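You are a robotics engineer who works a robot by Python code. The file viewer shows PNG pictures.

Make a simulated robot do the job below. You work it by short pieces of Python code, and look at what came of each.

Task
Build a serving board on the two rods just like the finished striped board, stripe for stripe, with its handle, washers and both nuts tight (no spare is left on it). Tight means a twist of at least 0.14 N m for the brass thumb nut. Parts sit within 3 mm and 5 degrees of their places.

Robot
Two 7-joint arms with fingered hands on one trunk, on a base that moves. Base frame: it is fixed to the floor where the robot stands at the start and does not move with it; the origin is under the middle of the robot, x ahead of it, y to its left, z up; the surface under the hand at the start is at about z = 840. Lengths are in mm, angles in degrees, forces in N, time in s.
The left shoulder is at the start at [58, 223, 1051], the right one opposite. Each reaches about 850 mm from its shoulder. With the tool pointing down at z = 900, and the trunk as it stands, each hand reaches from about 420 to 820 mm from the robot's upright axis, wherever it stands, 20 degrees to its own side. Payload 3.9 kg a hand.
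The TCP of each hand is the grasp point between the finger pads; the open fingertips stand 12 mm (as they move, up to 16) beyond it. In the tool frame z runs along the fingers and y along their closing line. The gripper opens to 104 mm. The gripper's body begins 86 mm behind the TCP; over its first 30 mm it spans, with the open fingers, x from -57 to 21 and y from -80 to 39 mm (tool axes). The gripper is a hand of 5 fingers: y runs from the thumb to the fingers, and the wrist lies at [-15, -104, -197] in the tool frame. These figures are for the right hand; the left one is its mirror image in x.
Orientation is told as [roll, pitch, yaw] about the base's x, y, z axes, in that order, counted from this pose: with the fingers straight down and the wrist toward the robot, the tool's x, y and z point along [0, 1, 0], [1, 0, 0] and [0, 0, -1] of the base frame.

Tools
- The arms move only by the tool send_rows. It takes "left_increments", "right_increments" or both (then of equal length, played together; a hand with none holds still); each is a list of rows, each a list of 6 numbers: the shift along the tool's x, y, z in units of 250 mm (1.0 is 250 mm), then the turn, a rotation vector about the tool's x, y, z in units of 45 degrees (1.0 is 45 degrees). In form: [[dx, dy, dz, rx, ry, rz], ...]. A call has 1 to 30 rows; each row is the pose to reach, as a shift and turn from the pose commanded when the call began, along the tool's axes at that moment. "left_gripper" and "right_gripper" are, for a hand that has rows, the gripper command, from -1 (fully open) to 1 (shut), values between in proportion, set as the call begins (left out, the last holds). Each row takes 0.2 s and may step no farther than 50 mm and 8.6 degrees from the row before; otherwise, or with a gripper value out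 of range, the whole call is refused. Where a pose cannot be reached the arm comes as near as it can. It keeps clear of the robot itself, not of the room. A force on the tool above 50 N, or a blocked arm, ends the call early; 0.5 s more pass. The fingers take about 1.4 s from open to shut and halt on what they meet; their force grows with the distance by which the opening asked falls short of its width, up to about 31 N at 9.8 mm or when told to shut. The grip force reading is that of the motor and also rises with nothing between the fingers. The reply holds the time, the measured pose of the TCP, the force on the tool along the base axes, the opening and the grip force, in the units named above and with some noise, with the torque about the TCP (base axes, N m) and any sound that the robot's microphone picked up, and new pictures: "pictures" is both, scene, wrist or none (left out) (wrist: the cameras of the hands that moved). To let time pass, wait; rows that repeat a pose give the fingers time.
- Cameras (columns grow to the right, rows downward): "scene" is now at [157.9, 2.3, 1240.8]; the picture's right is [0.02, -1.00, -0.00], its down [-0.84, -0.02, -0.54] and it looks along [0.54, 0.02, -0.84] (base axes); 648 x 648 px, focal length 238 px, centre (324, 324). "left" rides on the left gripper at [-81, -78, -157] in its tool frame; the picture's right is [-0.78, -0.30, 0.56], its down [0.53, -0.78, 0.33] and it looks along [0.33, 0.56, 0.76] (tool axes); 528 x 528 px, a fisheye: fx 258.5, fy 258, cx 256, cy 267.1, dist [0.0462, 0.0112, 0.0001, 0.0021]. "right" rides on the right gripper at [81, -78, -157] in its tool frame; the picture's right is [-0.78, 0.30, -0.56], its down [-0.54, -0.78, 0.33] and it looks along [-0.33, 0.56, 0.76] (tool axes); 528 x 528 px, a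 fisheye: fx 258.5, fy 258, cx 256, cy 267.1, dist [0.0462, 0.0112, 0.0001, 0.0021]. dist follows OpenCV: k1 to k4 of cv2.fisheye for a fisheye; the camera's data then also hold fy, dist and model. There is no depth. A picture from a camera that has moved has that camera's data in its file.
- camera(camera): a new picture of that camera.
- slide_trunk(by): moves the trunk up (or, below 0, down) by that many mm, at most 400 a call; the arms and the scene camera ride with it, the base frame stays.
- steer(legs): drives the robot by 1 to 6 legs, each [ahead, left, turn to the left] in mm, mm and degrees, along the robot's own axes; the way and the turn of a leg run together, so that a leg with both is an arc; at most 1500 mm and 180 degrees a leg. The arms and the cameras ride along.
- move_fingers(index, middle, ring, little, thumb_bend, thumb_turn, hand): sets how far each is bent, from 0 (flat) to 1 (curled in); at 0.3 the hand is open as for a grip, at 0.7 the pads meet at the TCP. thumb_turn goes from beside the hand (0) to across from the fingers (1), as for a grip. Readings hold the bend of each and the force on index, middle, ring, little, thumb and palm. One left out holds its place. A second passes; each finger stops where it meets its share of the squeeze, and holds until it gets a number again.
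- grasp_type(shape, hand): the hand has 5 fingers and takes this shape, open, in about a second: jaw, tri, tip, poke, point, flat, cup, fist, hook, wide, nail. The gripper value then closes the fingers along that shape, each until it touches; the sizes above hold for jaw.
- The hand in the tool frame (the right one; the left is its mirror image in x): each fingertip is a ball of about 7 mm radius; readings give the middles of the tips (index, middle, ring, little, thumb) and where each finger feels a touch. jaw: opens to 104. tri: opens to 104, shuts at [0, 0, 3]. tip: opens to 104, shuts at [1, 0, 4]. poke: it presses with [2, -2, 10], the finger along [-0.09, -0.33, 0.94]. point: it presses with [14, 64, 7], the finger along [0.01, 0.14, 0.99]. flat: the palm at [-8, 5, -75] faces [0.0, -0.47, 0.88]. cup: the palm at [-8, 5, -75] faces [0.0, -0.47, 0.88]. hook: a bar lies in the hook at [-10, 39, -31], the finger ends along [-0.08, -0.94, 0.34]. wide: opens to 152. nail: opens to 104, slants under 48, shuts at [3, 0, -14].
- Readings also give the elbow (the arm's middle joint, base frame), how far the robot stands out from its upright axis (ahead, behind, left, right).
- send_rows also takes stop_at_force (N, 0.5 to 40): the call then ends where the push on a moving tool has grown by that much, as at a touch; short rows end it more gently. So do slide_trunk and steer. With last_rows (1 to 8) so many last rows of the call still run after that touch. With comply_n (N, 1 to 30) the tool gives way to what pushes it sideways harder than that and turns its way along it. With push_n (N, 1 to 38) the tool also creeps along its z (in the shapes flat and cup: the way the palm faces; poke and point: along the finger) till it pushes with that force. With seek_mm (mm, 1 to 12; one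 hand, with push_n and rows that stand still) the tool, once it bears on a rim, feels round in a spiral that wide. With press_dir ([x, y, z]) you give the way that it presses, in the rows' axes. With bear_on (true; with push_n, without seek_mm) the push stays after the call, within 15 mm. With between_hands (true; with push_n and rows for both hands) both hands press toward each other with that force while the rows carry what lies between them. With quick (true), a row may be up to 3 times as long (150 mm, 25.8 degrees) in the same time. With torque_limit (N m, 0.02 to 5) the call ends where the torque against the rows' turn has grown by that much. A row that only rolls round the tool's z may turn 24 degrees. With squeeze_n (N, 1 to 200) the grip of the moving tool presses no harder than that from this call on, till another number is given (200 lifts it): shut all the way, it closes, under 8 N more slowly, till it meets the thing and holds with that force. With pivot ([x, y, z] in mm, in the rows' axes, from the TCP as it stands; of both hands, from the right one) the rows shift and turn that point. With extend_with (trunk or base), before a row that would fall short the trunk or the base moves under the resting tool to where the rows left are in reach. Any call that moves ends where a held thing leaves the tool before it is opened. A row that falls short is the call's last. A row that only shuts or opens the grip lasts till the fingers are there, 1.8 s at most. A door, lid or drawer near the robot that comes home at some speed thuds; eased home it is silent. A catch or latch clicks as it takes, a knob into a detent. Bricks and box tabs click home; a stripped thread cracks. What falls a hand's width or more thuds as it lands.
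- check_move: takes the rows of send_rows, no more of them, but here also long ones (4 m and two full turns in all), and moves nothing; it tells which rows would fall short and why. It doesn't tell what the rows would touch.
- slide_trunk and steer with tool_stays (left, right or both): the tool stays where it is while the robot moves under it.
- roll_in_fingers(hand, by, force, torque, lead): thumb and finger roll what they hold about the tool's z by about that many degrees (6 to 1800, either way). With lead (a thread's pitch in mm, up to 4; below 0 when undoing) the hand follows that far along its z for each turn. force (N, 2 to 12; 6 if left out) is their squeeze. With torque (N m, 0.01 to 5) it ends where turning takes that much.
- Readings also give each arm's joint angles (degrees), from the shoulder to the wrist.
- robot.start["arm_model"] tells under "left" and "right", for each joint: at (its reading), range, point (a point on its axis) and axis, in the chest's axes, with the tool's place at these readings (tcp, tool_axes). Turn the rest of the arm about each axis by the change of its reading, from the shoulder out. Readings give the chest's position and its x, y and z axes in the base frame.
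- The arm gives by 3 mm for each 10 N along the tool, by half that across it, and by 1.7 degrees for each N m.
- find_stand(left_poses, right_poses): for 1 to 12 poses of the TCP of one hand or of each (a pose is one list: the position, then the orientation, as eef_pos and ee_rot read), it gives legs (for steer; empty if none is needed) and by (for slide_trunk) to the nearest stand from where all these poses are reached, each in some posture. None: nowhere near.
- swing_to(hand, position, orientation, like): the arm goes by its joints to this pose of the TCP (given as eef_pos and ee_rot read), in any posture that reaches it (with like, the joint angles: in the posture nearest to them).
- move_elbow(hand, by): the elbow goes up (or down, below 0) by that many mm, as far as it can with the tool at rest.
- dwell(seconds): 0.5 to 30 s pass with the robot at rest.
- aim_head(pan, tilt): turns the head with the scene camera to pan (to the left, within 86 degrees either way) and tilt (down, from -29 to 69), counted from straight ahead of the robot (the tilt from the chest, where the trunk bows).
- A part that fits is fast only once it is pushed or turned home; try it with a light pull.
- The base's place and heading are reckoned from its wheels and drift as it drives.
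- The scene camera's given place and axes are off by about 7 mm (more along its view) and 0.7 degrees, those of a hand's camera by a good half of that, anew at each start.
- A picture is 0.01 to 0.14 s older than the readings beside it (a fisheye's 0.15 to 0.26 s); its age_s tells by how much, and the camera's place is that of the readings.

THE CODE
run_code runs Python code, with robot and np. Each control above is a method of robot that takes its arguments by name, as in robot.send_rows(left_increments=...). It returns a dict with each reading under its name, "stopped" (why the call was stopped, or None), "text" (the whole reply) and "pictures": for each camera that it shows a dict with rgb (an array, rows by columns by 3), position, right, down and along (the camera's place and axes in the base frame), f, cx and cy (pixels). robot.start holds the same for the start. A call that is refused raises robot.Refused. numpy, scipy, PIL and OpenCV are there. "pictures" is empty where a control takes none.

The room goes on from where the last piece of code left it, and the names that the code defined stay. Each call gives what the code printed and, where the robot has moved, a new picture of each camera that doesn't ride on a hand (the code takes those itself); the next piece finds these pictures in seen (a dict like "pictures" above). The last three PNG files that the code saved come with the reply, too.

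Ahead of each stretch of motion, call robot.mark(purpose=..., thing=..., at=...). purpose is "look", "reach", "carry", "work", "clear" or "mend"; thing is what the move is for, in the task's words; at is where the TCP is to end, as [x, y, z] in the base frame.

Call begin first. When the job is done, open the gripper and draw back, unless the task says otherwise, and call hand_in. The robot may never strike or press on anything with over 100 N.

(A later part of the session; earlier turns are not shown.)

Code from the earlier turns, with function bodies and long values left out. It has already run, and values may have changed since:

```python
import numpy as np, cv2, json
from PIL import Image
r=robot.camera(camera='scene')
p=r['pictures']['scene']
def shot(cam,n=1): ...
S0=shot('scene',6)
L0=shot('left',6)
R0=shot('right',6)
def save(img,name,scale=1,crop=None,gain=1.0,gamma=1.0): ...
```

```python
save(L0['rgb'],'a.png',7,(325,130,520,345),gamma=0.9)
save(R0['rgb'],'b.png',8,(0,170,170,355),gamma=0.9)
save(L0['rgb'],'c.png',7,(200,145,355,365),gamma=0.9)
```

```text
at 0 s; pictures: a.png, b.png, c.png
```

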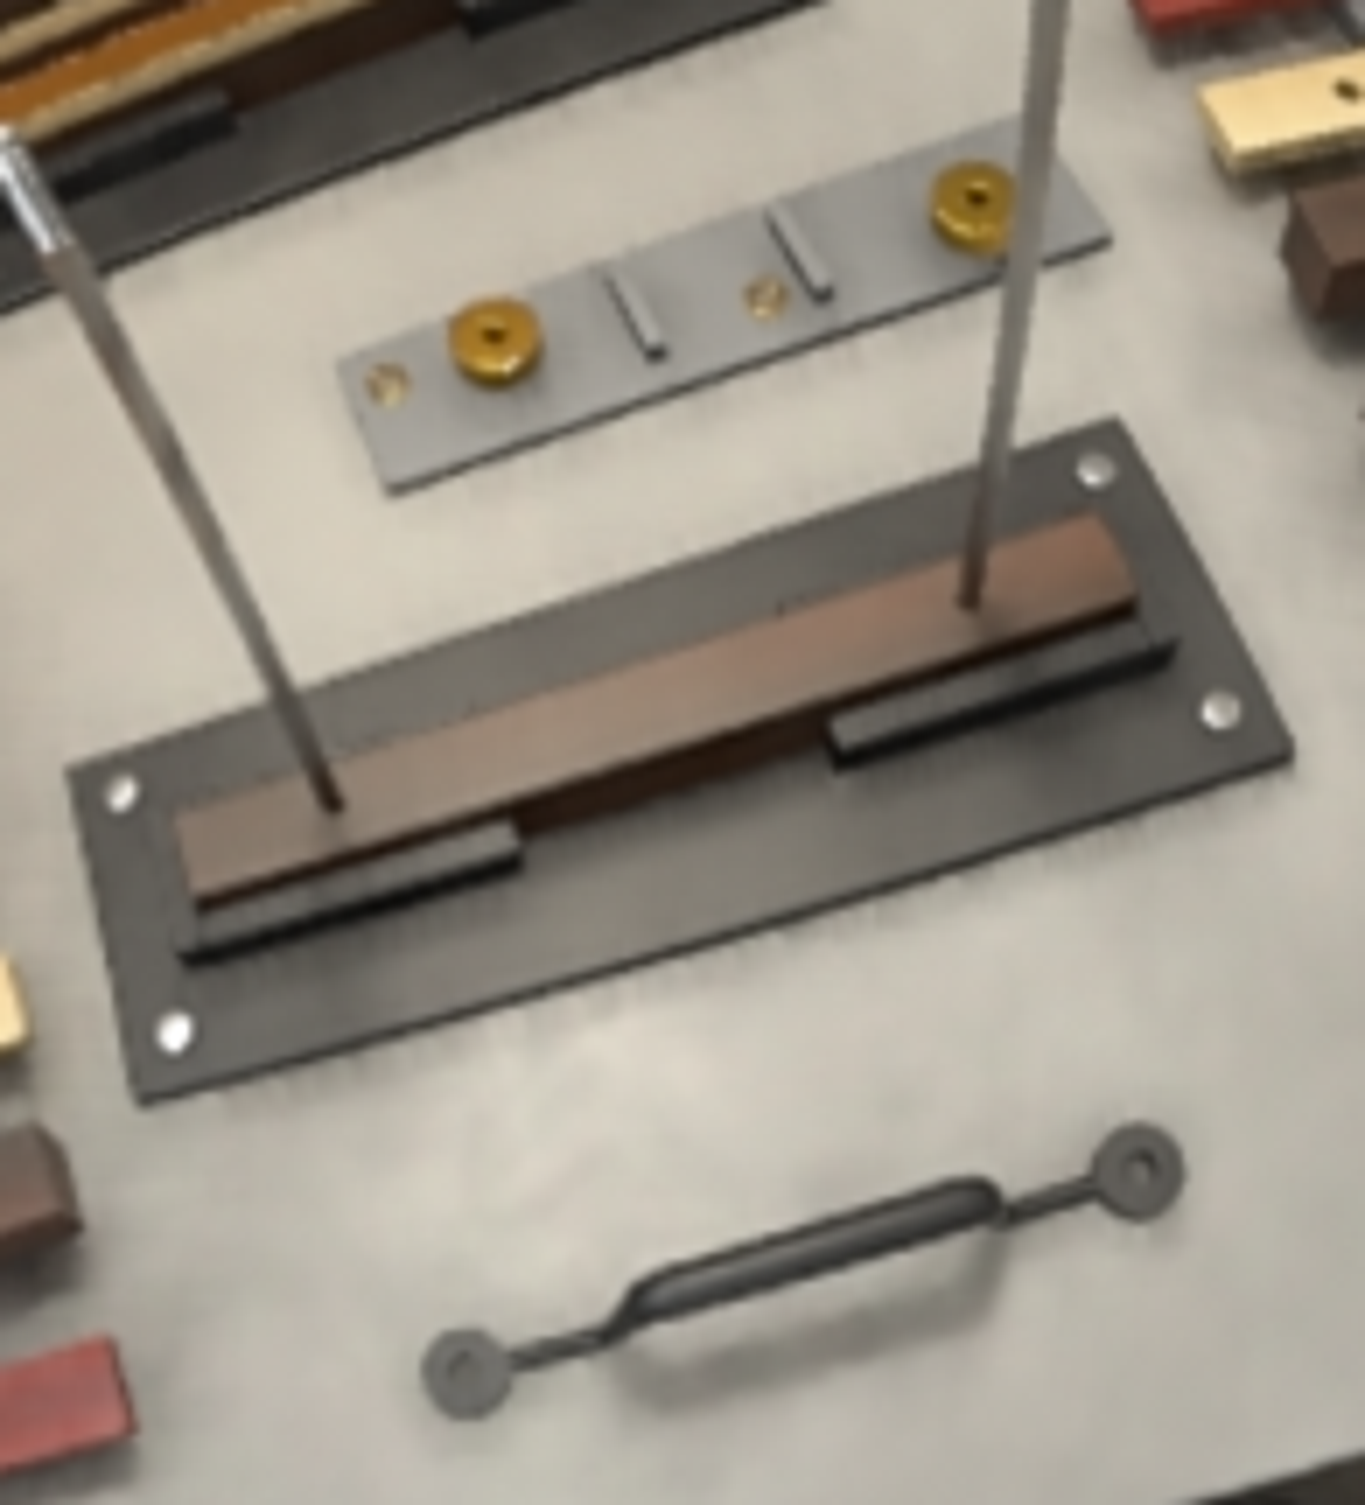

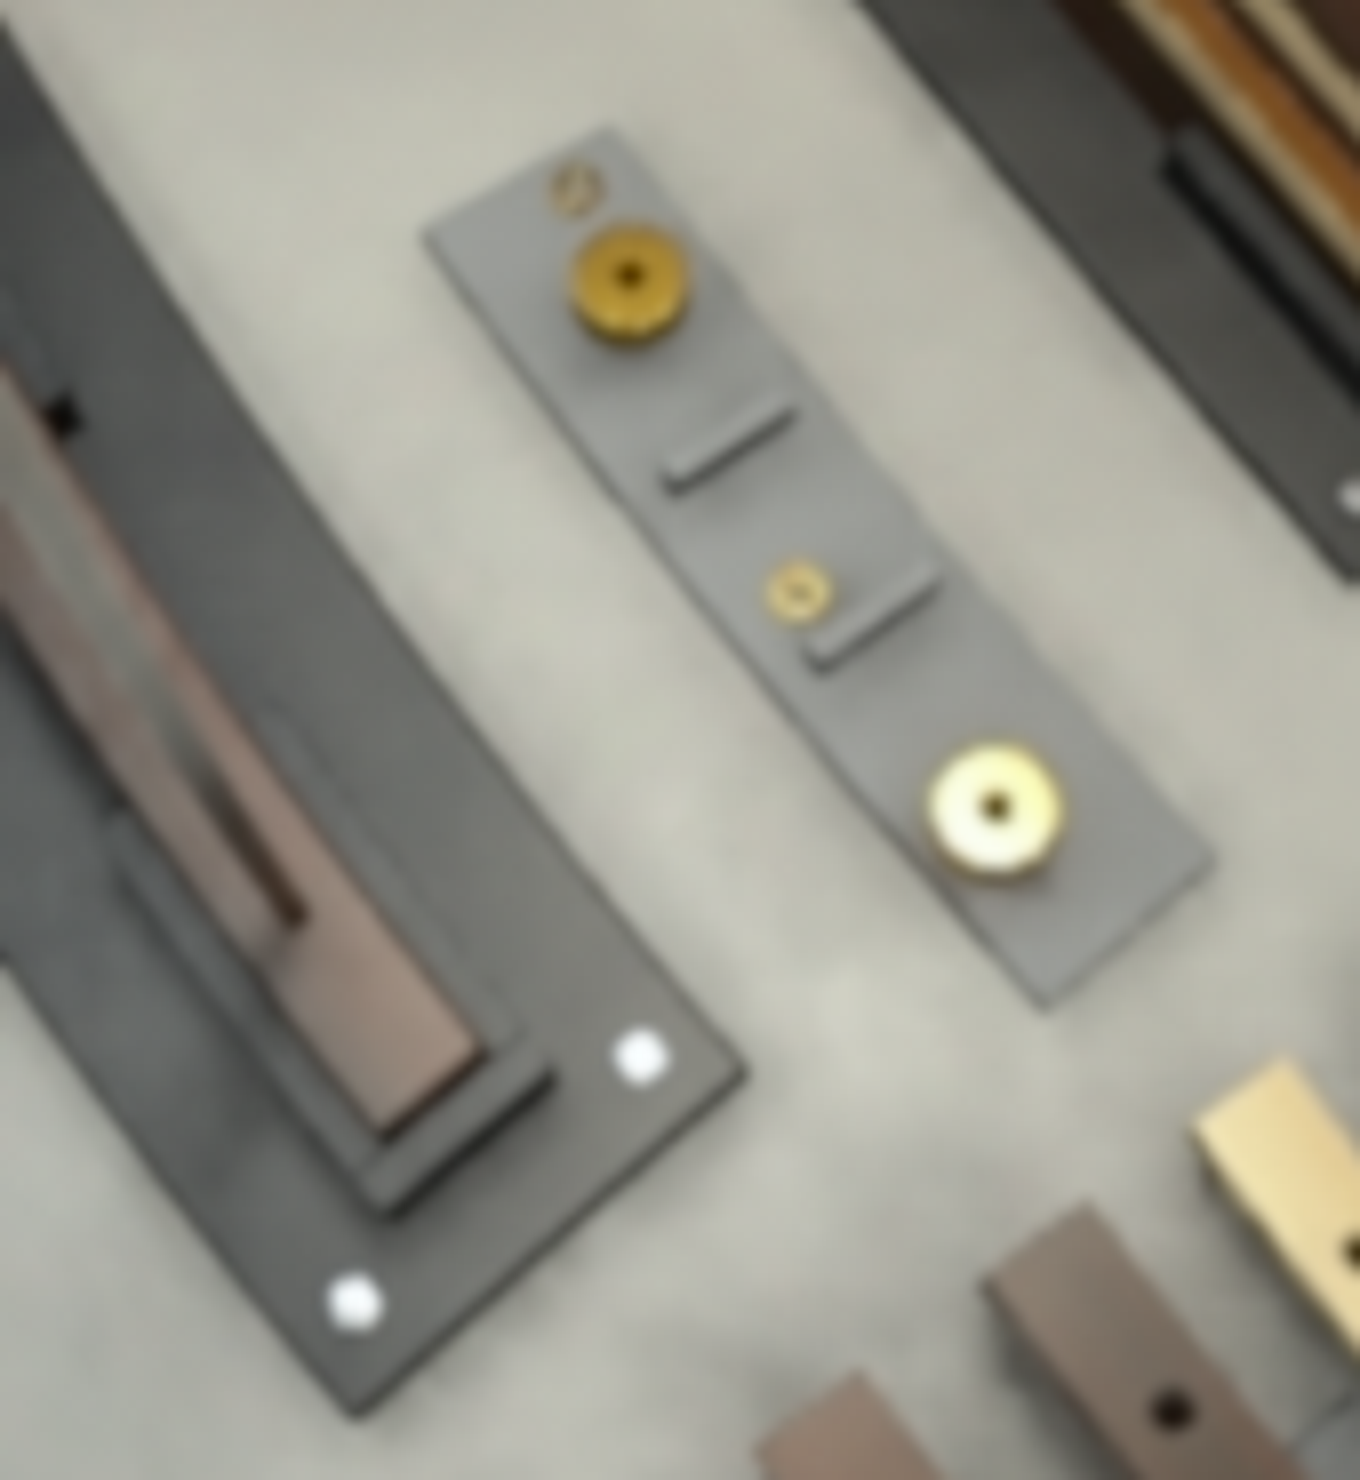

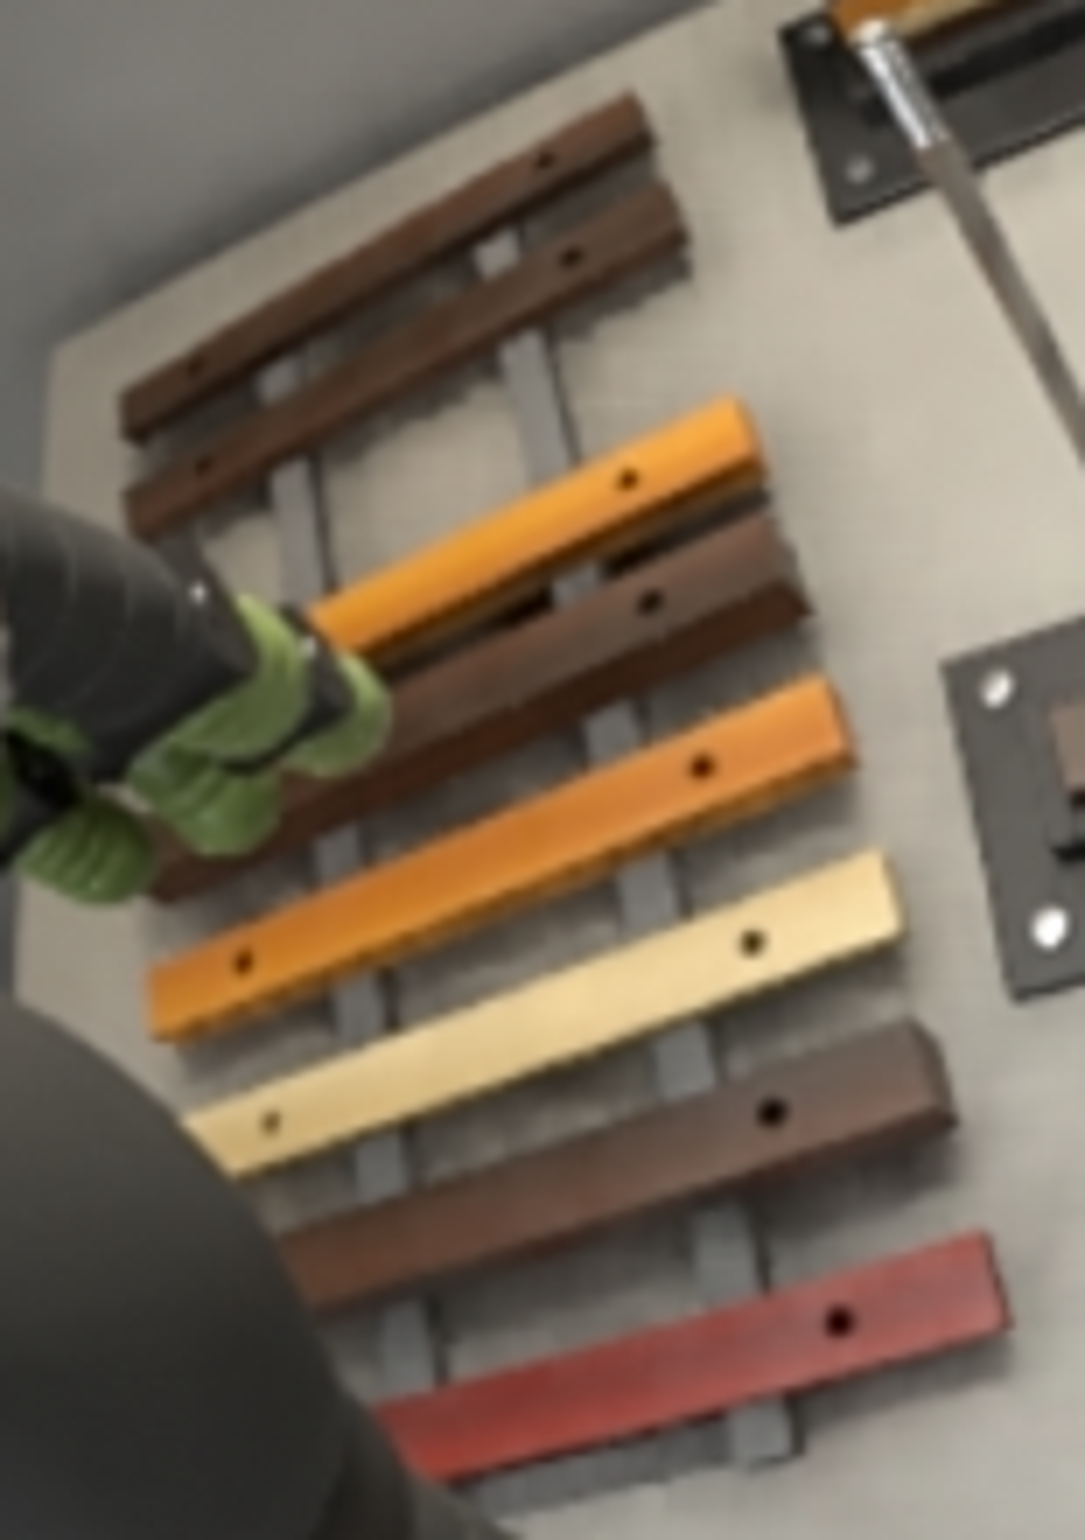

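```python
from scipy.spatial.transform import Rotation as Rot
from scipy.optimize import least_squares
np.set_printoptions(precision=2,suppress=True,linewidth=160)
def camR(c): 
    M=np.array([c['right'],c['down'],c['along']],float).T
    U,_,Vt=np.linalg.svd(M); return U@Vt
def proj_c(c,Pc):
    Pc=np.atleast_2d(Pc)
    if c.get('model')=='fisheye':
        r=np.hypot(Pc[:,0],Pc[:,1])+1e-12; th=np.arctan2(r,Pc[:,2]); k=c['dist']
        td=th*(1+k[0]*th**2+k[1]*th**4+k[2]*th**6+k[3]*th**8)
        return np.c_[c['cx']+c['f']*td*Pc[:,0]/r,c['cy']+c['fy']*td*Pc[:,1]/r]
    return np.c_[c['cx']+c['f']*Pc[:,0]/Pc[:,2],c['cy']+c['f']*Pc[:,1]/Pc[:,2]]
def proj(c,P):
    return proj_c(c,(np.atleast_2d(P)-c['position'])@camR(c))
def ray_c(c,uv):
    u,v=uv
    if c.get('model')=='fisheye':
        x=(u-c['cx'])/c['f'];y=(v-c['cy'])/c['fy'];td=np.hypot(x,y)+1e-12;k=c['dist'];th=td
        for i in range(20):
            th=td/(1+k[0]*th**2+k[1]*th**4+k[2]*th**6+k[3]*th**8)
        return np.array([np.sin(th)*x/td,np.sin(th)*y/td,np.cos(th)])
    d=np.array([(u-c['cx'])/c['f'],(v-c['cy'])/c['f'],1]);return d/np.linalg.norm(d)
def ray(c,uv): return camR(c)@ray_c(c,uv)
def onz(c,uv,z):
    d=ray(c,uv);return c['position']+d*(z-c['position'][2])/d[2]
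def tri(obs):
    A=np.zeros((3,3));b=np.zeros(3)
    for c,uv in obs:
        d=ray(c,uv);M=np.eye(3)-np.outer(d,d);A+=M;b+=M@c['position']
    return np.linalg.solve(A,b)
def cr(o,s,d): return {k:np.array(o)+np.array(v)/s for k,v in d.items()}
oS={}
oS.update(cr((85,175),7,dict(L1a=(215,806),L1b=(680,906),L2a=(294,654),L2b=(750,744),L3a=(430,581),L3b=(856,662),L4a=(514,469),L4b=(926,544),L5a=(585,359),L5b=(987,427),L6a=(679,301),L6b=(1060,362),L7a=(820,167),L7b=(1175,219),L8a=(882,104),L8b=(1223,151))))
oS.update(cr((360,210),7,dict(R1a=(245,1021),R1b=(912,1295),R2a=(307,853),R2b=(947,1097),R3a=(370,688),R3b=(990,908),R4a=(412,565),R4b=(999,762),R5a=(435,485),R5b=(979,659),R6a=(472,381),R6b=(991,541),R7a=(506,287),R7b=(1001,432),R8a=(542,187),R8b=(1022,320),R9a=(565,122),R9b=(1020,243))))
oS.update(cr((215,225),7,dict(sFL=(251,282),sNL=(139,425),sFR=(1013,480),sNR=(952,655),rbL=(326,333),rbR=(816,463),hL=(121,724),hR=(648,876),nL=(719,172),nR=(1103,286),wL=(641,172),wR=(915,271))))
oS.update(cr((265,70),7,dict(d1=(435,361),d2=(502,371),d3=(568,381),mNL=(142,1038),mNR=(798,1181),mFR=(836,1073),mnL=(245,164),mnR=(808,226),rtR=(497,692),mTL=(116,266),mTR=(936,366))))
oS.update(cr((40,60),3,dict(rtL=(557,274))))
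oL={}
oL.update(cr((325,130),7,dict(sFL=(121,792),sNL=(175,1031),sFR=(1095,468),sNR=(1220,711),rbL=(333,805),rbR=(968,603),hL=(466,1373),hR=(1139,1170),nL=(494,335),nR=(977,198),wL=(388,384),wR=(766,297),R5a=(1347,90))))
oL.update(cr((200,145),7,dict(L1b=(839,1321),L2b=(771,1112),L3a=(271,1122),L3b=(752,941),L4a=(243,962),L4b=(701,766),L5b=(650,601),L6b=(627,479),L7a=(204,466),L7b=(571,257),L8a=(196,368),L8b=(544,160),rtL=(870,33))))
oL.update(cr((265,0),6,dict(d1=(387,346),d2=(451,315),d3=(516,285),mNL=(346,1016),mNR=(1015,751),mnL=(137,330),mnR=(655,78),mTL=(66,469),mTR=(826,108))))
oL.update(cr((0,0),2,dict(rtR=(954,186),R6a=(1011,249),R7a=(987,216),R8a=(964,184),R9a=(944,163))))
oR={}
oR.update(cr((0,170),8,dict(sFR=(640,1056),sNR=(355,1302),nL=(630,275),nR=(995,806),wL=(576,188),wR=(798,593),R4a=(1171,1411))))
oR.update(cr((70,10),5,dict(d1=(467,299),d2=(510,341),d3=(554,384),mNL=(96,626),mNR=(499,1110),mFR=(627,1020),mnL=(420,78),mnR=(787,418),mTL=(297,90),mTR=(822,597))))
oR.update(cr((0,0),2,dict(R1a=(122,829),R1b=(283,989),R2a=(179,784),R2b=(334,943),R3a=(237,738),R3b=(386,898),R4b=(431,848),R5a=(340,653),R6a=(387,615),R7a=(429,581),R8a=(471,549),R9a=(500,525),L6b=(47,237),L7b=(139,203),L8b=(176,185))))
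views=[(S0,oS),(L0,oL),(R0,oR)]
P0={}
for k in oS:
    ob=[(c,o[k]) for c,o in views if k in o]
    if len(ob)>1:
        P0[k]=tri(ob); print(k,P0[k],[ (proj(c,P0[k])[0]-uv).round(1) for c,uv in ob])
```

```text
L1b [439.57 287.21 870.35] [array([ 1.5, -0.9]), array([-0.6,  1.8])]
L2b [491.32 278.35 881.76] [array([ 1.7, -1.1]), array([-0.6,  2.2])]
L3a [582.95 429.94 857.57] [array([ 0.9, -0.4]), array([-0.3,  0.9])]
L3b [541.8  267.65 866.59] [array([ 1.8, -1.4]), array([-0.6,  2.6])]
L4a [636.65 420.43 861.41] [array([ 1. , -0.6]), array([-0.4,  1.2])]
L4b [594.25 257.92 869.95] [array([ 1.9, -1.6]), array([-0.6,  2.9])]
L5b [645.1  247.09 878.41] [array([ 1.8, -1.9]), array([-0.5,  3.1])]
L6b [704.15 238.88 863.64] [array([ 2.1, -2.1]), array([-1.3,  2.5]), array([-0.6,  1.2])]
L7a [845.57 377.33 854.79] [array([ 1.2, -1.3]), array([-0.2,  2. ])]
L7b [809.74 217.11 857.62] [array([ 1.9, -2.3]), array([-1.2,  2.5]), array([-0.7,  1.2])]
L8a [897.97 366.17 854.06] [array([ 1.2, -1.4]), array([-0.1,  2. ])]
L8b [854.51 205.29 863.61] [array([ 1.4, -3.1]), array([-1.1,  2.5]), array([-0.6,  2.2])]
R1a [ 346.69 -125.72  843.  ] [array([2.3, 0.9]), array([-1.9, -2.5])]
R1b [ 278.71 -278.11  842.15] [array([4.7, 1.2]), array([-3. , -3.2])]
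R2a [ 395.81 -148.31  847.5 ] [array([2.2, 0.8]), array([-1.8, -2.4])]
R2b [ 328.03 -301.25  846.91] [array([4.4, 0.8]), array([-2.9, -2.9])]
R3a [ 445.65 -171.01  857.34] [array([1.9, 0.6]), array([-1.6, -2.2])]
R3b [ 377.37 -323.88  857.58] [array([4.2, 0.5]), array([-2.8, -2.8])]
R4a [ 496.2  -194.    852.85] [array([1.8, 0.6]), array([-1.5, -2. ])]
R4b [ 427.64 -348.19  852.87] [array([3.9, 0.4]), array([-2.7, -2.5])]
R5a [ 532.5  -213.32  864.29] [array([ 5.9, -4.1]), array([-4.4,  4.4]), array([-2.6,  2.7])]
R6a [ 579.56 -234.55  864.6 ] [array([ 5.7, -4.3]), array([-4.2,  4.1]), array([-2.6,  3. ])]
R7a [ 627.07 -255.74  864.56] [array([ 5.3, -4.6]), array([-3.6,  4.2]), array([-2.3,  2.9])]
R8a [ 676.87 -278.42  867.76] [array([ 5.1, -4.5]), array([-3.2,  3.8]), array([-2.4,  2.6])]
R9a [ 721.66 -298.41  863.77] [array([ 4.7, -4.6]), array([-2.8,  3.7]), array([-2. ,  2.6])]
sFL [570.94 178.39 855.65] [array([ 2., -2.]), array([-0.6,  3.5])]
sNL [502.24 198.48 860.52] [array([ 2.1, -1.9]), array([-0.7,  3.3])]
sFR [495.33 -75.5  854.43] [array([ 5.3, -3.4]), array([-4.7,  3.9]), array([-2.8,  3. ])]
sNR [428.87 -54.41 854.48] [array([ 5.7, -3. ]), array([-5.5,  3.4]), array([-3.2,  3.3])]
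rbL [517.04 136.93 887.53] [array([ 2.4, -2.5]), array([-0.7,  4.3])]
rbR [465.85  -9.25 893.99] [array([ 2.9, -3.4]), array([-0.8,  5.5])]
hL [392.17 177.71 863.5 ] [array([ 2.2, -1.7]), array([-0.8,  3.1])]
hR [347.98  31.54 872.27] [array([ 3. , -3.1]), array([-1.1,  5. ])]
nL [625.55  21.14 861.06] [array([ 3.7, -3. ]), array([-3. ,  3.3]), array([-2. ,  2.3])]
nR [ 572.47 -107.92  862.84] [array([ 4.9, -3.7]), array([-4. ,  3.9]), array([-2.6,  2.9])]
wL [641.61  50.07 847.51] [array([ 3.5, -3. ]), array([-2.9,  3.3]), array([-1.8,  2.2])]
wR [592.52 -47.96 849.41] [array([ 4.5, -3.5]), array([-3.6,  3.9]), array([-2.4,  2.6])]
d1 [ 752.49    4.13 1073.43] [array([ 3.5, -7. ]), array([-1. ,  5.2]), array([-2.,  2.])]
d2 [ 746.12  -14.91 1073.55] [array([ 3.8, -7.3]), array([-1. ,  5.4]), array([-2.2,  2.1])]
d3 [ 739.35  -33.59 1073.9 ] [array([ 4.2, -7.6]), array([-1.3,  5.5]), array([-2.5,  2.3])]
mNL [770.76 120.51 847.79] [array([ 2.2, -2.7]), array([-1.5,  2.7]), array([-1. ,  1.7])]
mNR [ 685.32 -135.27  852.68] [array([ 4.1, -4.1]), array([-2.7,  4. ]), array([-1.9,  2.4])]
mFR [ 790.29 -158.67  814.12] [array([-0., -0.]), array([0., 0.])]
mnL [ 781.05   57.38 1108.11] [array([ 3.1, -7.9]), array([-0.3,  5.4]), array([-1.8,  1.9])]
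mnR [ 729.45  -92.11 1109.77] [array([ 5.2, -9.2]), array([-1.2,  5.9]), array([-3.2,  2.3])]
rtR [ 467.56   -8.89 1112.96] [array([ 4.5, -9.2]), array([-0.8, 11.3])]
mTL [ 785.28   96.83 1084.28] [array([ 2.8, -6.5]), array([-0.3,  5.1]), array([-1.4,  1.4])]
mTR [ 707.79 -126.71 1088.01] [array([ 5.1, -8.9]), array([-1.6,  5.7]), array([-3.,  3.])]
rtL [ 523.76  136.84 1106.84] [array([ 3.3, -7. ]), array([0.1, 9.4])]
at 0 s; pictures: none, as the robot has not moved
```

```python
def adj(c,x):
    c2=dict(c);R=camR(c);c2['position']=c['position']+R@x[:3]
    R2=R@Rot.from_rotvec(np.radians(x[3:6])).as_matrix()
    c2['right'],c2['down'],c2['along']=R2.T
    if len(x)>6:
        c2['f']=c['f']*(1+x[6]/100)
        if 'fy' in c: c2['fy']=c['fy']*(1+x[6]/100)
    return c2
keys=[k for k in P0 if k not in('mFR',)]
def res(x,nf,ret=False):
    n=7
    cs=[adj(c,x[i*n:(i+1)*n]) for i,(c,o) in enumerate(views)]
    P=x[3*n:].reshape(-1,3);r=[]
    for c,(_,o) in zip(cs,views):
        idx=[i for i,k in enumerate(keys) if k in o]
        r.append(((proj(c,P[idx])-np.array([o[keys[i]] for i in idx]))/0.25).ravel())
    r.append(x[:7]/[5,5,8,.5,.5,.5,nf]);r.append(x[7:14]/[3,3,4,.3,.3,.3,nf]);r.append(x[14:21]/[3,3,4,.3,.3,.3,nf])
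    if ret: return cs,P,r
    return np.concatenate(r)
for nf in (0.001,1):
    x0=np.r_[np.zeros(21),np.array([P0[k] for k in keys]).ravel()]
    s=least_squares(res,x0,args=(nf,),loss='soft_l1',f_scale=2)
    cs,P,r=res(s.x,nf,True)
    print(s.cost,s.x[:21].reshape(3,7),[np.std(q)*.25 for q in r[:3]])
    if nf<0.1:
        CS=cs;P1=dict(zip(keys,P));X1=s.x[:21].reshape(3,7)
        for k in keys: print(k,P1[k])
```

```text
39.64822592726849 [[10.98 -7.59 -8.58  0.27  0.01 -0.69 -0.  ]
 [-1.48  1.23 10.34  0.17  0.06 -0.    0.  ]
 [-0.45  2.42 -3.1  -0.03 -0.35  0.14  0.  ]] [np.float64(0.13701725224551778), np.float64(0.12256078617068933), np.float64(0.15864346181742445)]
L1b [446.11 287.16 870.33]
L2b [496.31 277.1  884.73]
L3a [579.79 421.07 869.  ]
L3b [546.   265.97 870.64]
L4a [630.05 410.13 875.17]
L4b [596.84 255.73 875.64]
L5b [645.97 244.62 885.39]
L6b [696.16 234.07 876.26]
L7a [828.28 366.5  872.57]
L7b [799.72 213.05 870.04]
L8a [878.32 355.68 872.31]
L8b [843.98 201.66 875.23]
R1a [ 345.8  -128.06  872.21]
R1b [ 281.63 -271.61  872.97]
R2a [ 392.07 -148.99  878.3 ]
R2b [ 328.26 -292.54  878.78]
R3a [ 438.55 -169.7   889.64]
R3b [ 374.57 -312.75  890.27]
R4a [ 485.   -190.42  887.69]
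R4b [ 421.26 -334.08  887.72]
R5a [ 531.85 -211.16  872.71]
R6a [ 578.29 -231.96  873.06]
R7a [ 624.93 -252.53  873.39]
R8a [ 674.07 -274.95  876.42]
R9a [ 717.96 -294.25  872.91]
sFL [578.2  177.77 856.3 ]
sNL [510.26 198.31 859.47]
sFR [495.61 -75.13 862.06]
sNR [430.32 -54.55 861.28]
rbL [526.31 136.49 885.5 ]
rbR [479.06 -13.84 885.06]
hL [401.83 178.63 855.91]
hR [359.36  27.35 856.54]
nL [622.94  21.08 869.88]
nR [ 571.51 -106.9   870.74]
wL [638.31  49.58 857.21]
wR [591.02 -47.47 857.91]
d1 [ 750.96    4.91 1077.69]
d2 [ 745.1   -14.07 1077.6 ]
d3 [ 738.92  -32.78 1077.7 ]
mNL [763.39 118.97 859.04]
mNR [ 682.36 -133.41  861.36]
mnL [ 778.99   57.92 1112.24]
mnR [ 731.38  -91.71 1112.5 ]
rtR [ 479.09  -12.67 1111.54]
mTL [ 781.45   96.76 1089.25]
mTR [ 709.38 -126.24 1090.92]
rtL [ 529.13  136.93 1109.78]
38.066246921498426 [[11.09 -8.57 -7.25  0.2  -0.02 -0.66 -0.15]
 [-1.41  1.63  8.55  0.26  0.1  -0.02  0.56]
 [-0.35  2.22 -2.74 -0.01 -0.44  0.15  0.14]] [np.float64(0.13100685982065943), np.float64(0.11780475930334135), np.float64(0.1570828943523546)]
at 0 s; pictures: none, as the robot has not moved
```

```python
Sc,Lc,Rc=CS
J0=(P1['rbL']+P1['rbR'])/2; vv=P1['rbL']-P1['rbR'];vv[2]=0;vv/=np.linalg.norm(vv);uu=np.array([vv[1],-vv[0],0])
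print('jig',J0,np.degrees(np.arctan2(uu[1],uu[0])))
def juv(P): return np.array([(P-J0)@uu,(P-J0)@vv,P[2]])
for n,uv in dict(frontL=(52,301),frontR=(567,483),farL=(202,180),farR=(525,243)).items():
    print(n,onz(Sc,uv,852),juv(onz(Sc,uv,852)))
print('base front',onz(Sc,(320,447),200),onz(Sc,(320,447),100))
for n,uv in dict(legL=(220,396),legR=(392,462),legR2=(412,472)).items(): print(n,onz(Sc,uv,0),juv(onz(Sc,uv,0)))
# rectify model's face
def sample(c,P):
    uv=proj(c,P.reshape(-1,3)).reshape(P.shape[:-1]+(2,)).astype(np.float32)-0.5
    return cv2.remap(c['rgb'].astype(np.float32),uv[...,0],uv[...,1],cv2.INTER_CUBIC)
m0=P1['d2'];mv=P1['mnL']-P1['mnR'];mv[2]=0;mv/=np.linalg.norm(mv)
ss=np.arange(130,-130,-0.25);zz=np.arange(1140,850,-0.25)
G=m0*[1,1,0]+ss[None,:,None]*mv+zz[:,None,None]*np.array([0,0,1.])
ims=[sample(c,G) for c in CS]
save(np.hstack([i[:,:520] for i in ims]),'a.png',gamma=0.8)
for im in ims[:2]:
    prof=im[:,120:380].mean(1); g=np.linalg.norm(np.gradient(cv2.GaussianBlur(prof[:,None,:],(1,9),2)[:,0],axis=0),axis=1)
    from scipy.signal import find_peaks
    pk,_=find_peaks(g,height=0.6,distance=20); print(zz[pk],-np.diff(zz[pk]))
for k in ['L1','L2','L3','L4','L5','L6','L7','L8']: print(k,juv(P1[k+'b']))
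for k in ['R1','R2','R3','R4','R5','R6','R7','R8','R9']: print(k,juv(P1[k+'a']))
for k in ['nL','nR','wL','wR','hL','hR','mnL','mnR']: print(k,juv(P1[k]))
```

```text
jig [502.68  61.32 885.28] -17.448129232039573
frontL [459.08 581.95 852.  ] [-197.7   483.59  852.  ]
frontR [ 167.2  -350.66  852.  ] [-196.52 -493.62  852.  ]
farL [977.3  422.99 852.  ] [344.33 487.34 852.  ]
farR [ 691.11 -514.11  852.  ] [ 352.3  -492.46  852.  ]
base front [266.39   7.62 200.  ] [276.51   9.17 100.  ]
legL [507.31 545.3    0.  ] [-140.7   463.09    0.  ]
legR [ 236.81 -320.4     0.  ] [-139.18 -443.88    0.  ]
legR2 [ 200.91 -405.2     0.  ] [-148.01 -535.55    0.  ]
[1126.   1116.5  1110.75 1103.   1096.75 1089.75 1065.5  1057.5  1050.5  1041.25 1031.25 1022.25 1017.25 1006.75  984.    973.5   959.5   949.5   928.
  918.25  908.25  893.75  883.75  873.    867.5   852.75] [ 9.5   5.75  7.75  6.25  7.   24.25  8.    7.    9.25 10.    9.    5.   10.5  22.75 10.5  14.   10.   21.5   9.75 10.   14.5  10.   10.75  5.5  14.75]
[1133.5  1119.5  1110.25 1104.75 1099.   1089.25 1065.25 1050.75 1041.   1031.5  1022.5  1006.25  984.5   973.25  958.75  949.5   934.25  928.5   918.
  909.25  894.25  883.5   873.5   865.    851.5 ] [14.    9.25  5.5   5.75  9.75 24.   14.5   9.75  9.5   9.   16.25 21.75 11.25 14.5   9.25 15.25  5.75 10.5   8.75 15.   10.75 10.    8.5  13.5 ]
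L1 [-121.69  198.48  870.33]
L2 [-70.78 203.94 884.73]
L3 [-20.04 208.22 870.64]
L4 [ 31.53 213.7  875.64]
L5 [ 81.74 217.83 885.39]
L6 [132.78 222.81 876.26]
L7 [237.88 233.81 870.04]
L8 [283.51 236.21 875.23]
R1 [ -92.88 -227.72  872.21]
R2 [ -42.46 -233.81  878.3 ]
R3 [   8.09 -239.62  889.64]
R4 [  58.61 -245.46  887.69]
R5 [ 109.53 -251.2   872.71]
R6 [ 160.06 -257.12  873.06]
R7 [ 210.73 -262.76  873.39]
R8 [ 264.33 -269.41  876.42]
R9 [ 311.98 -274.66  872.91]
nL [126.79  -2.34 869.88]
nR [ 116.1  -139.84  870.74]
wL [132.91  29.46 857.21]
wR [116.89 -77.3  857.91]
hL [-131.38   81.67  855.91]
hR [-126.54  -75.38  856.54]
mnL [ 264.61   79.6  1112.24]
mnR [ 264.06  -77.42 1112.5 ]
at 0 s; pictures: a.png
```

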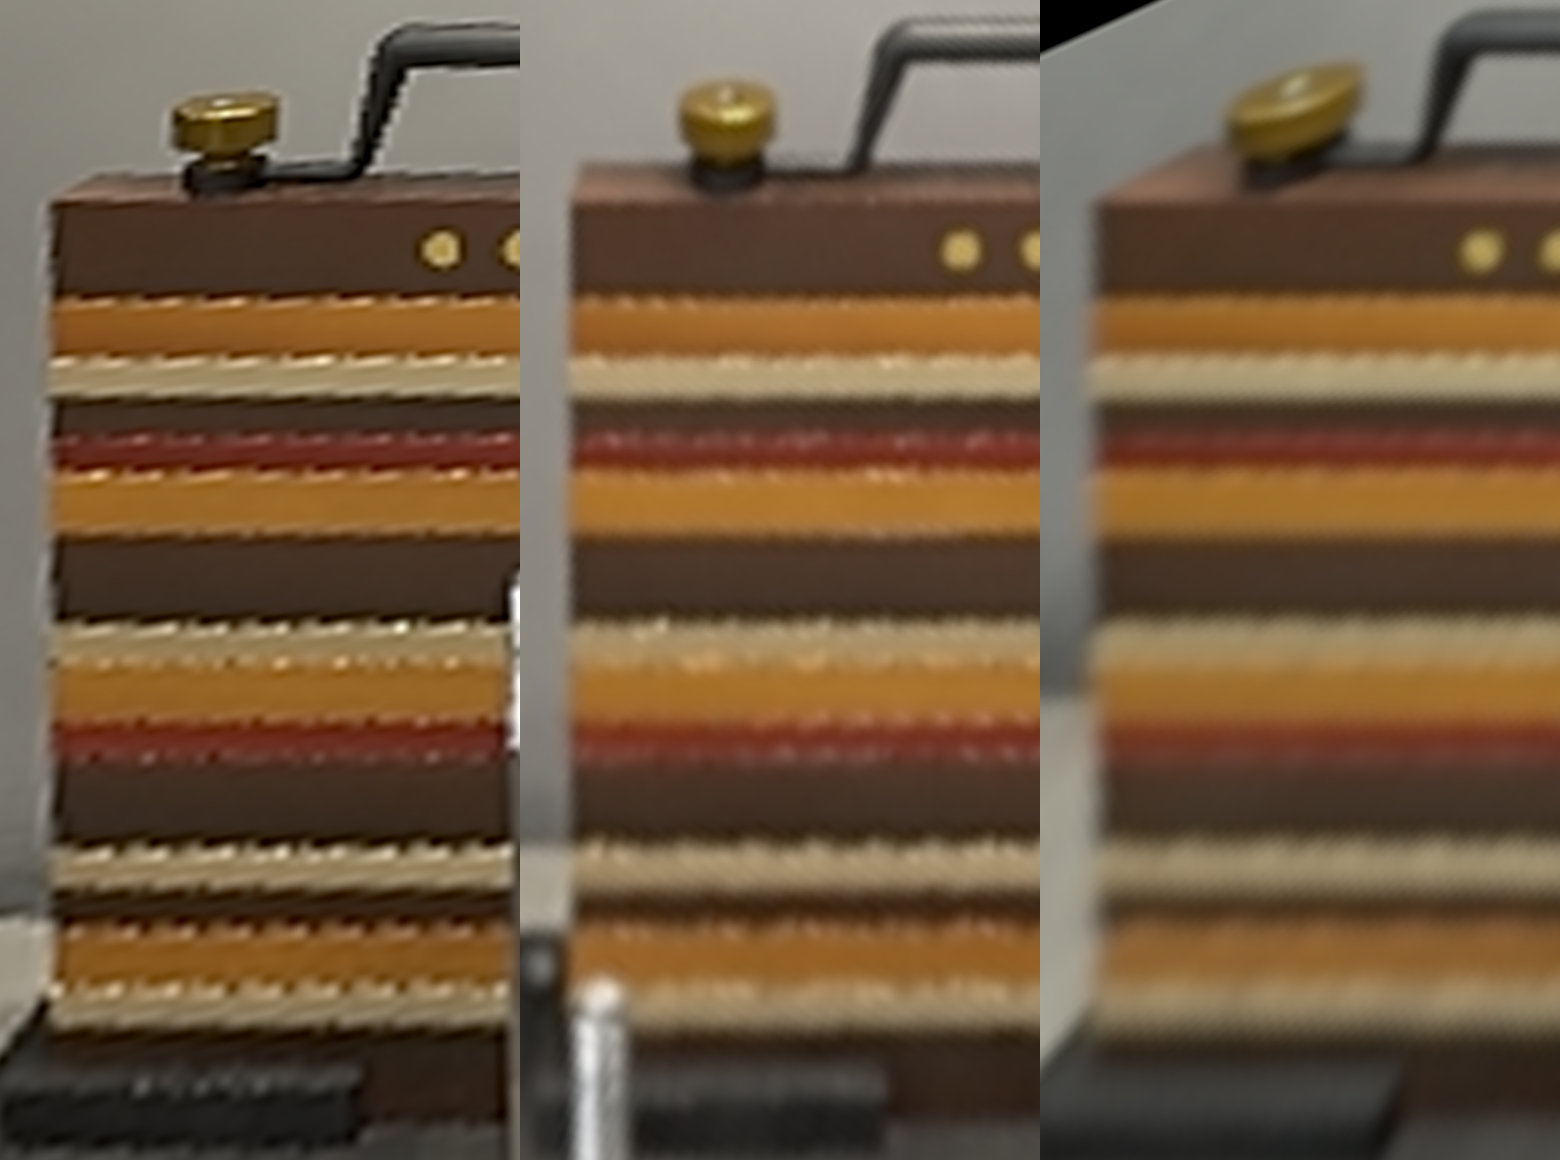

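```python
R00=np.array([[0,1,0],[1,0,0],[0,0,-1.]]).T
def rpy2R(rpy): return Rot.from_euler('xyz',rpy,degrees=True).as_matrix()@R00
def R2rpy(R): return Rot.from_matrix(R@R00.T).as_euler('xyz',degrees=True)
AM=robot.start['arm_model']
def fk_chest(h,q,links=False):
    m=AM[h];R=np.eye(3);t=np.zeros(3);pts=[];axs=[]
    for i in range(7):
        a=np.array(m['axis'][i]);a=a/np.linalg.norm(a);p=np.array(m['point'][i])
        pts.append(R@p+t);axs.append(R@a)
        Ri=Rot.from_rotvec(a*np.radians(q[i]-m['at'][i])).as_matrix()
        t=R@(p-Ri@p)+t;R=R@Ri
    tc=R@np.array(m['tcp'])+t;Rt=R@np.array(m['tool_axes']).T
    return (tc,Rt,np.array(pts),np.array(axs))
def ik(h,p,R,cp,cR,q0=None,w=0.02):
    pc=cR.T@(np.array(p)-cp);Rc_=cR.T@R
    rg=np.array(AM[h]['range']);q0=np.clip(np.array(q0 if q0 is not None else AM[h]['at']),rg[:,0]+.5,rg[:,1]-.5)
    def f(q):
        t,Rt,_,_=fk_chest(h,q)
        return np.r_[t-pc,Rot.from_matrix(Rt@Rc_.T).as_rotvec()*200,w*(q-q0)]
    def jac(q):
        t,Rt,pts,axs=fk_chest(h,q)
        return np.vstack([np.cross(axs,t-pts).T*np.pi/180,axs.T*200*np.pi/180,w*np.eye(7)])
    s=least_squares(f,q0,jac=jac,bounds=(rg[:,0],rg[:,1]),max_nfev=40)
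    return s.x,np.linalg.norm(s.fun[:6])
cp=np.array(robot.start['chest position']);cR=np.array(robot.start['chest axes']).T
for h in ('left','right'):
    t,R,pts,_=fk_chest(h,robot.start[h+'_joint angles']);print(cR@t+cp,R2rpy(cR@R));print(pts@cR.T+cp)
def W(u,v,z): return J0*[1,1,0]+u*uu+v*vv+[0,0,z]
yj=-17.4
LP=[list(W(-128,278,860))+[0,0,-12],list(W(277,315,860))+[0,0,-12],list(W(0,0,1140))+[0,0,yj],list(W(0,0,885))+[0,0,yj],list(W(133,30,852))+[0,0,yj],list(W(0,79,1125))+[0,0,yj]]
RP=[list(W(-102,-305,860))+[0,0,-24],list(W(303,-353,860))+[0,0,-24],list(W(0,0,1140))+[0,0,yj],list(W(0,0,885))+[0,0,yj],list(W(117,-77,852))+[0,0,yj],list(W(0,-79,1125))+[0,0,yj]]
LP=[[float(x) for x in p] for p in LP];RP=[[float(x) for x in p] for p in RP]
print(robot.find_stand(left_poses=LP,right_poses=RP)['text'])
print(robot.find_stand(left_poses=LP)['text'])
print(robot.find_stand(right_poses=RP)['text'])
```

```text
[ 402.8   248.57 1134.87] [-0.08 -0.06  0.08]
[[  57.62  153.1  1051.16]
 [  57.64  222.6  1051.24]
 [ 110.88  303.13 1069.73]
 [ 243.26  481.89 1128.95]
 [ 269.76  419.56 1200.87]
 [ 298.1   263.67 1331.98]
 [ 331.18  263.73 1288.09]]
[ 510.33 -223.12 1109.1 ] [ 0.03 -0.    0.07]
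[[  57.62 -154.   1051.22]
 [  57.61 -223.5  1051.13]
 [ 130.8  -288.64 1059.01]
 [ 309.88 -429.51 1091.73]
 [ 351.59 -375.72 1163.38]
 [ 405.94 -238.35 1306.36]
 [ 439.03 -238.21 1262.47]]
legs: [[150.0, 75.0, 0.0], [0.0, 0.0, -15.0]]
by: 200.0
legs: [[150.0, 0.0, 0.0]]
by: 0.0
legs: [[75.0, 0.0, 0.0]]
by: 200.0
at 0 s; pictures: scene
```

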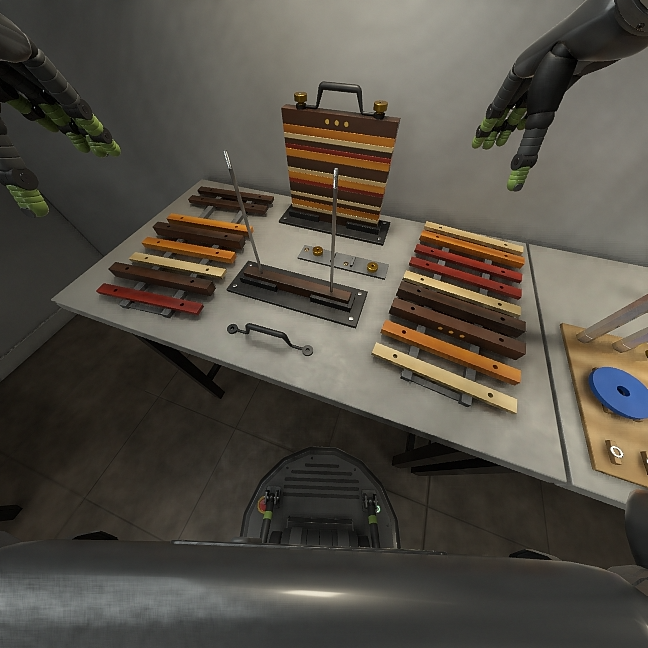

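```python
def chest_at(ur,vr,hd,z,pitch=9.7):
    Rz=Rot.from_euler('z',hd,degrees=True).as_matrix()
    return W(ur,vr,z)+Rz@[23,0,0],Rz@Rot.from_euler('y',pitch,degrees=True).as_matrix()
TL=dict(L2=(W(-78,283,862),-12),L3=(W(-27,287,858),-12),L8=(W(277,315,858),-12),top=(W(0,0,1140),yj),mid=(W(0,0,1000),yj),bot=(W(0,0,885),yj),w=(W(133,30,852),yj),nut=(W(0,79,1125),yj))
TR=dict(R1=(W(-102,-305,858),-24),R9=(W(303,-353,858),-24),top=(W(0,0,1140),yj),mid=(W(0,0,1000),yj),bot=(W(0,0,885),yj),w=(W(117,-77,852),yj),nut=(W(0,-79,1125),yj),h=(W(-129,3,885),yj))
rng=np.random.default_rng(0)
def best_ik(h,p,R,cp,cR,n=3):
    rg=np.array(AM[h]['range']);best=None
    base=np.array(AM[h]['at'])
    for q0 in [base,base*[.6,.7,1,.7,1,.7,1],base*[.8,1,1.3,1,1,.7,1]][:n]:
        q,e=ik(h,p,R,cp,cR,q0)
        m=np.min(np.minimum(q-rg[:,0],rg[:,1]-q))
        sc=e*10-min(m,15)
        if best is None or sc<best[0]: best=(sc,q,e,m)
    return best[1:]
import time
t=time.time()
for z in (1057,1160,1260):
  for ur in (-460,-410,-360):
    c_,R_=chest_at(ur,-20,yj,z);s=f'z{z} u{ur}: '
    for h,T in (('left',TL),('right',TR)):
        for k,(p,y) in T.items():
            q,e,m=best_ik(h,p,rpy2R([0,0,y]),c_,R_,2)
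            s+=f'{k}:'+(f'X{e:.0f}' if e>1 else f'{m:.0f}')+' '
        s+='| '
    print(s)
print(time.time()-t)
```

```text
z1057 u-460: L2:X1 L3:10 L8:50 top:6 mid:8 bot:12 w:31 nut:3 | R1:X22 R9:7 top:0 mid:0 bot:8 w:20 nut:0 h:0 | 
z1057 u-410: L2:X32 L3:0 L8:46 top:0 mid:3 bot:6 w:25 nut:0 | R1:X53 R9:17 top:0 mid:0 bot:2 w:19 nut:0 h:0 | 
z1057 u-360: L2:X60 L3:X31 L8:42 top:0 mid:1 bot:0 w:19 nut:0 | R1:X82 R9:23 top:0 mid:0 bot:0 w:14 nut:0 h:0 | 
z1160 u-460: L2:3 L3:13 L8:46 top:6 mid:12 bot:19 w:36 nut:8 | R1:X7 R9:6 top:0 mid:6 bot:17 w:16 nut:0 h:0 | 
z1160 u-410: L2:X20 L3:4 L8:57 top:3 mid:6 bot:12 w:33 nut:4 | R1:X40 R9:18 top:0 mid:0 bot:9 w:16 nut:0 h:0 | 
z1160 u-360: L2:X48 L3:X16 L8:54 top:1 mid:0 bot:5 w:27 nut:2 | R1:X67 R9:25 top:0 mid:0 bot:0 w:12 nut:0 h:0 | 
z1260 u-460: L2:14 L3:23 L8:31 top:10 mid:18 bot:28 w:43 nut:13 | R1:X7 R9:X7 top:1 mid:12 bot:7 w:7 nut:3 h:3 | 
z1260 u-410: L2:7 L3:15 L8:56 top:5 mid:11 bot:21 w:40 nut:8 | R1:X8 R9:17 top:0 mid:10 bot:10 w:4 nut:0 h:0 | 
z1260 u-360: L2:2 L3:8 L8:65 top:0 mid:3 bot:14 w:34 nut:0 | R1:X7 R9:27 top:0 mid:1 bot:8 w:2 nut:0 h:0 | 
10.971497535705566
at 0 s; pictures: none, as the robot has not moved
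```

```python
def ikm(h,p,R,cp,cR,q0,M=25):
    pc=cR.T@(np.array(p)-cp);Rc_=cR.T@R
    rg=np.array(AM[h]['range']);q0=np.clip(np.array(q0),rg[:,0]+.5,rg[:,1]-.5)
    def pen(q): return np.maximum(0,M-(q-rg[:,0]))-np.maximum(0,M-(rg[:,1]-q))
    def f(q):
        t,Rt,_,_=fk_chest(h,q)
        return np.r_[t-pc,Rot.from_matrix(Rt@Rc_.T).as_rotvec()*200,0.05*pen(q),0.002*(q-q0)]
    def jac(q):
        t,Rt,pts,axs=fk_chest(h,q)
        return np.vstack([np.cross(axs,t-pts).T*np.pi/180,axs.T*200*np.pi/180,-0.05*np.diag((pen(q)!=0)*1.),0.002*np.eye(7)])
    s=least_squares(f,q0,jac=jac,bounds=(rg[:,0],rg[:,1]),max_nfev=60)
    q=s.x;mm=np.minimum(q-rg[:,0],rg[:,1]-q)
    return q,np.linalg.norm(s.fun[:6]),mm.min(),mm.argmin()+1
for z in (1180,1260):
  for ur,vr,hd in ((-460,-20,yj),(-440,-20,yj),(-420,-20,yj),(-440,-80,yj),(-440,-80,-10),(-440,20,yj)):
    c_,R_=chest_at(ur,vr,hd,z);s=f'z{z} u{ur} v{vr} h{hd}: '
    for h,T in (('left',TL),('right',TR)):
        for k,(p,y) in T.items():
            q,e,m,j=ikm(h,p,rpy2R([0,0,y]),c_,R_,np.array(AM[h]['at'])*[.8,1,1,.8,1,.8,1])
            s+=f'{k}:'+(f'X{e:.0f}' if e>1 else f'{m:.0f}')+f'j{j} '
        s+='| '
    print(s)
```

```text
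z1180 u-460 v-20 h-17.4: L2:5j4 L3:14j4 L8:44j4 top:25j6 mid:24j4 bot:25j6 w:39j6 nut:23j4 | R1:0j4 R9:10j7 top:25j6 mid:25j6 bot:25j5 w:25j5 nut:25j6 h:13j4 | 
z1180 u-440 v-20 h-17.4: L2:2j4 L3:11j4 L8:54j4 top:25j6 mid:20j4 bot:23j4 w:37j6 nut:20j4 | R1:X13j4 R9:21j7 top:25j6 mid:25j6 bot:25j6 w:25j5 nut:23j4 h:11j4 | 
z1180 u-420 v-20 h-17.4: L2:X6j4 L3:7j4 L8:59j6 top:25j6 mid:17j4 bot:20j4 w:35j6 nut:16j4 | R1:X26j4 R9:25j7 top:25j6 mid:22j4 bot:25j6 w:25j5 nut:20j4 h:9j4 | 
z1180 u-440 v-80 h-17.4: L2:7j4 L3:16j4 L8:47j4 top:23j4 mid:14j4 bot:17j4 w:40j6 nut:17j4 | R1:X22j4 R9:25j7 top:25j6 mid:25j6 bot:25j6 w:25j5 nut:25j6 h:14j2 | 
z1180 u-440 v-80 h-10: L2:11j4 L3:20j4 L8:30j4 top:25j6 mid:20j4 bot:23j4 w:43j6 nut:22j4 | R1:X41j4 R9:27j7 top:25j6 mid:25j6 bot:25j6 w:25j5 nut:24j4 h:17j4 | 
z1180 u-440 v20 h-17.4: L2:X2j4 L3:9j4 L8:57j4 top:25j6 mid:25j6 bot:25j6 w:36j6 nut:23j4 | R1:0j4 R9:10j7 top:25j6 mid:20j4 bot:23j4 w:25j5 nut:20j4 h:5j4 | 
z1260 u-460 v-20 h-17.4: L2:14j4 L3:23j4 L8:31j4 top:25j6 mid:25j4 bot:27j6 w:44j2 nut:18j4 | R1:X7j5 R9:X7j7 top:25j6 mid:25j6 bot:24j5 w:24j5 nut:21j4 h:20j4 | 
z1260 u-440 v-20 h-17.4: L2:11j4 L3:19j4 L8:43j4 top:22j4 mid:21j4 bot:25j6 w:45j6 nut:14j4 | R1:X8j5 R9:12j7 top:25j6 mid:25j6 bot:23j5 w:22j5 nut:18j4 h:18j4 | 
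z1260 u-420 v-20 h-17.4: L2:8j4 L3:16j4 L8:52j4 top:19j4 mid:18j4 bot:25j6 w:43j6 nut:10j4 | R1:X9j5 R9:24j7 top:24j4 mid:23j4 bot:23j5 w:21j5 nut:14j4 h:16j4 | 
z1260 u-440 v-80 h-17.4: L2:16j4 L3:24j4 L8:34j4 top:16j4 mid:15j4 bot:24j4 w:48j6 nut:11j4 | R1:X18j3 R9:25j7 top:25j6 mid:25j6 bot:24j2 w:25j5 nut:24j4 h:15j2 | 
z1260 u-440 v-80 h-10: L2:19j4 L3:28j4 L8:X4j4 top:22j4 mid:21j4 bot:29j4 w:44j2 nut:17j4 | R1:X27j3 R9:27j7 top:25j6 mid:25j6 bot:25j5 w:24j5 nut:18j4 h:18j2 | 
z1260 u-440 v20 h-17.4: L2:9j4 L3:18j4 L8:47j4 top:25j6 mid:25j6 bot:25j6 w:39j2 nut:18j4 | R1:3j5 R9:X3j7 top:22j4 mid:21j4 bot:19j5 w:20j5 nut:14j4 h:12j4 |
at 0 s; pictures: none, as the robot has not moved
```

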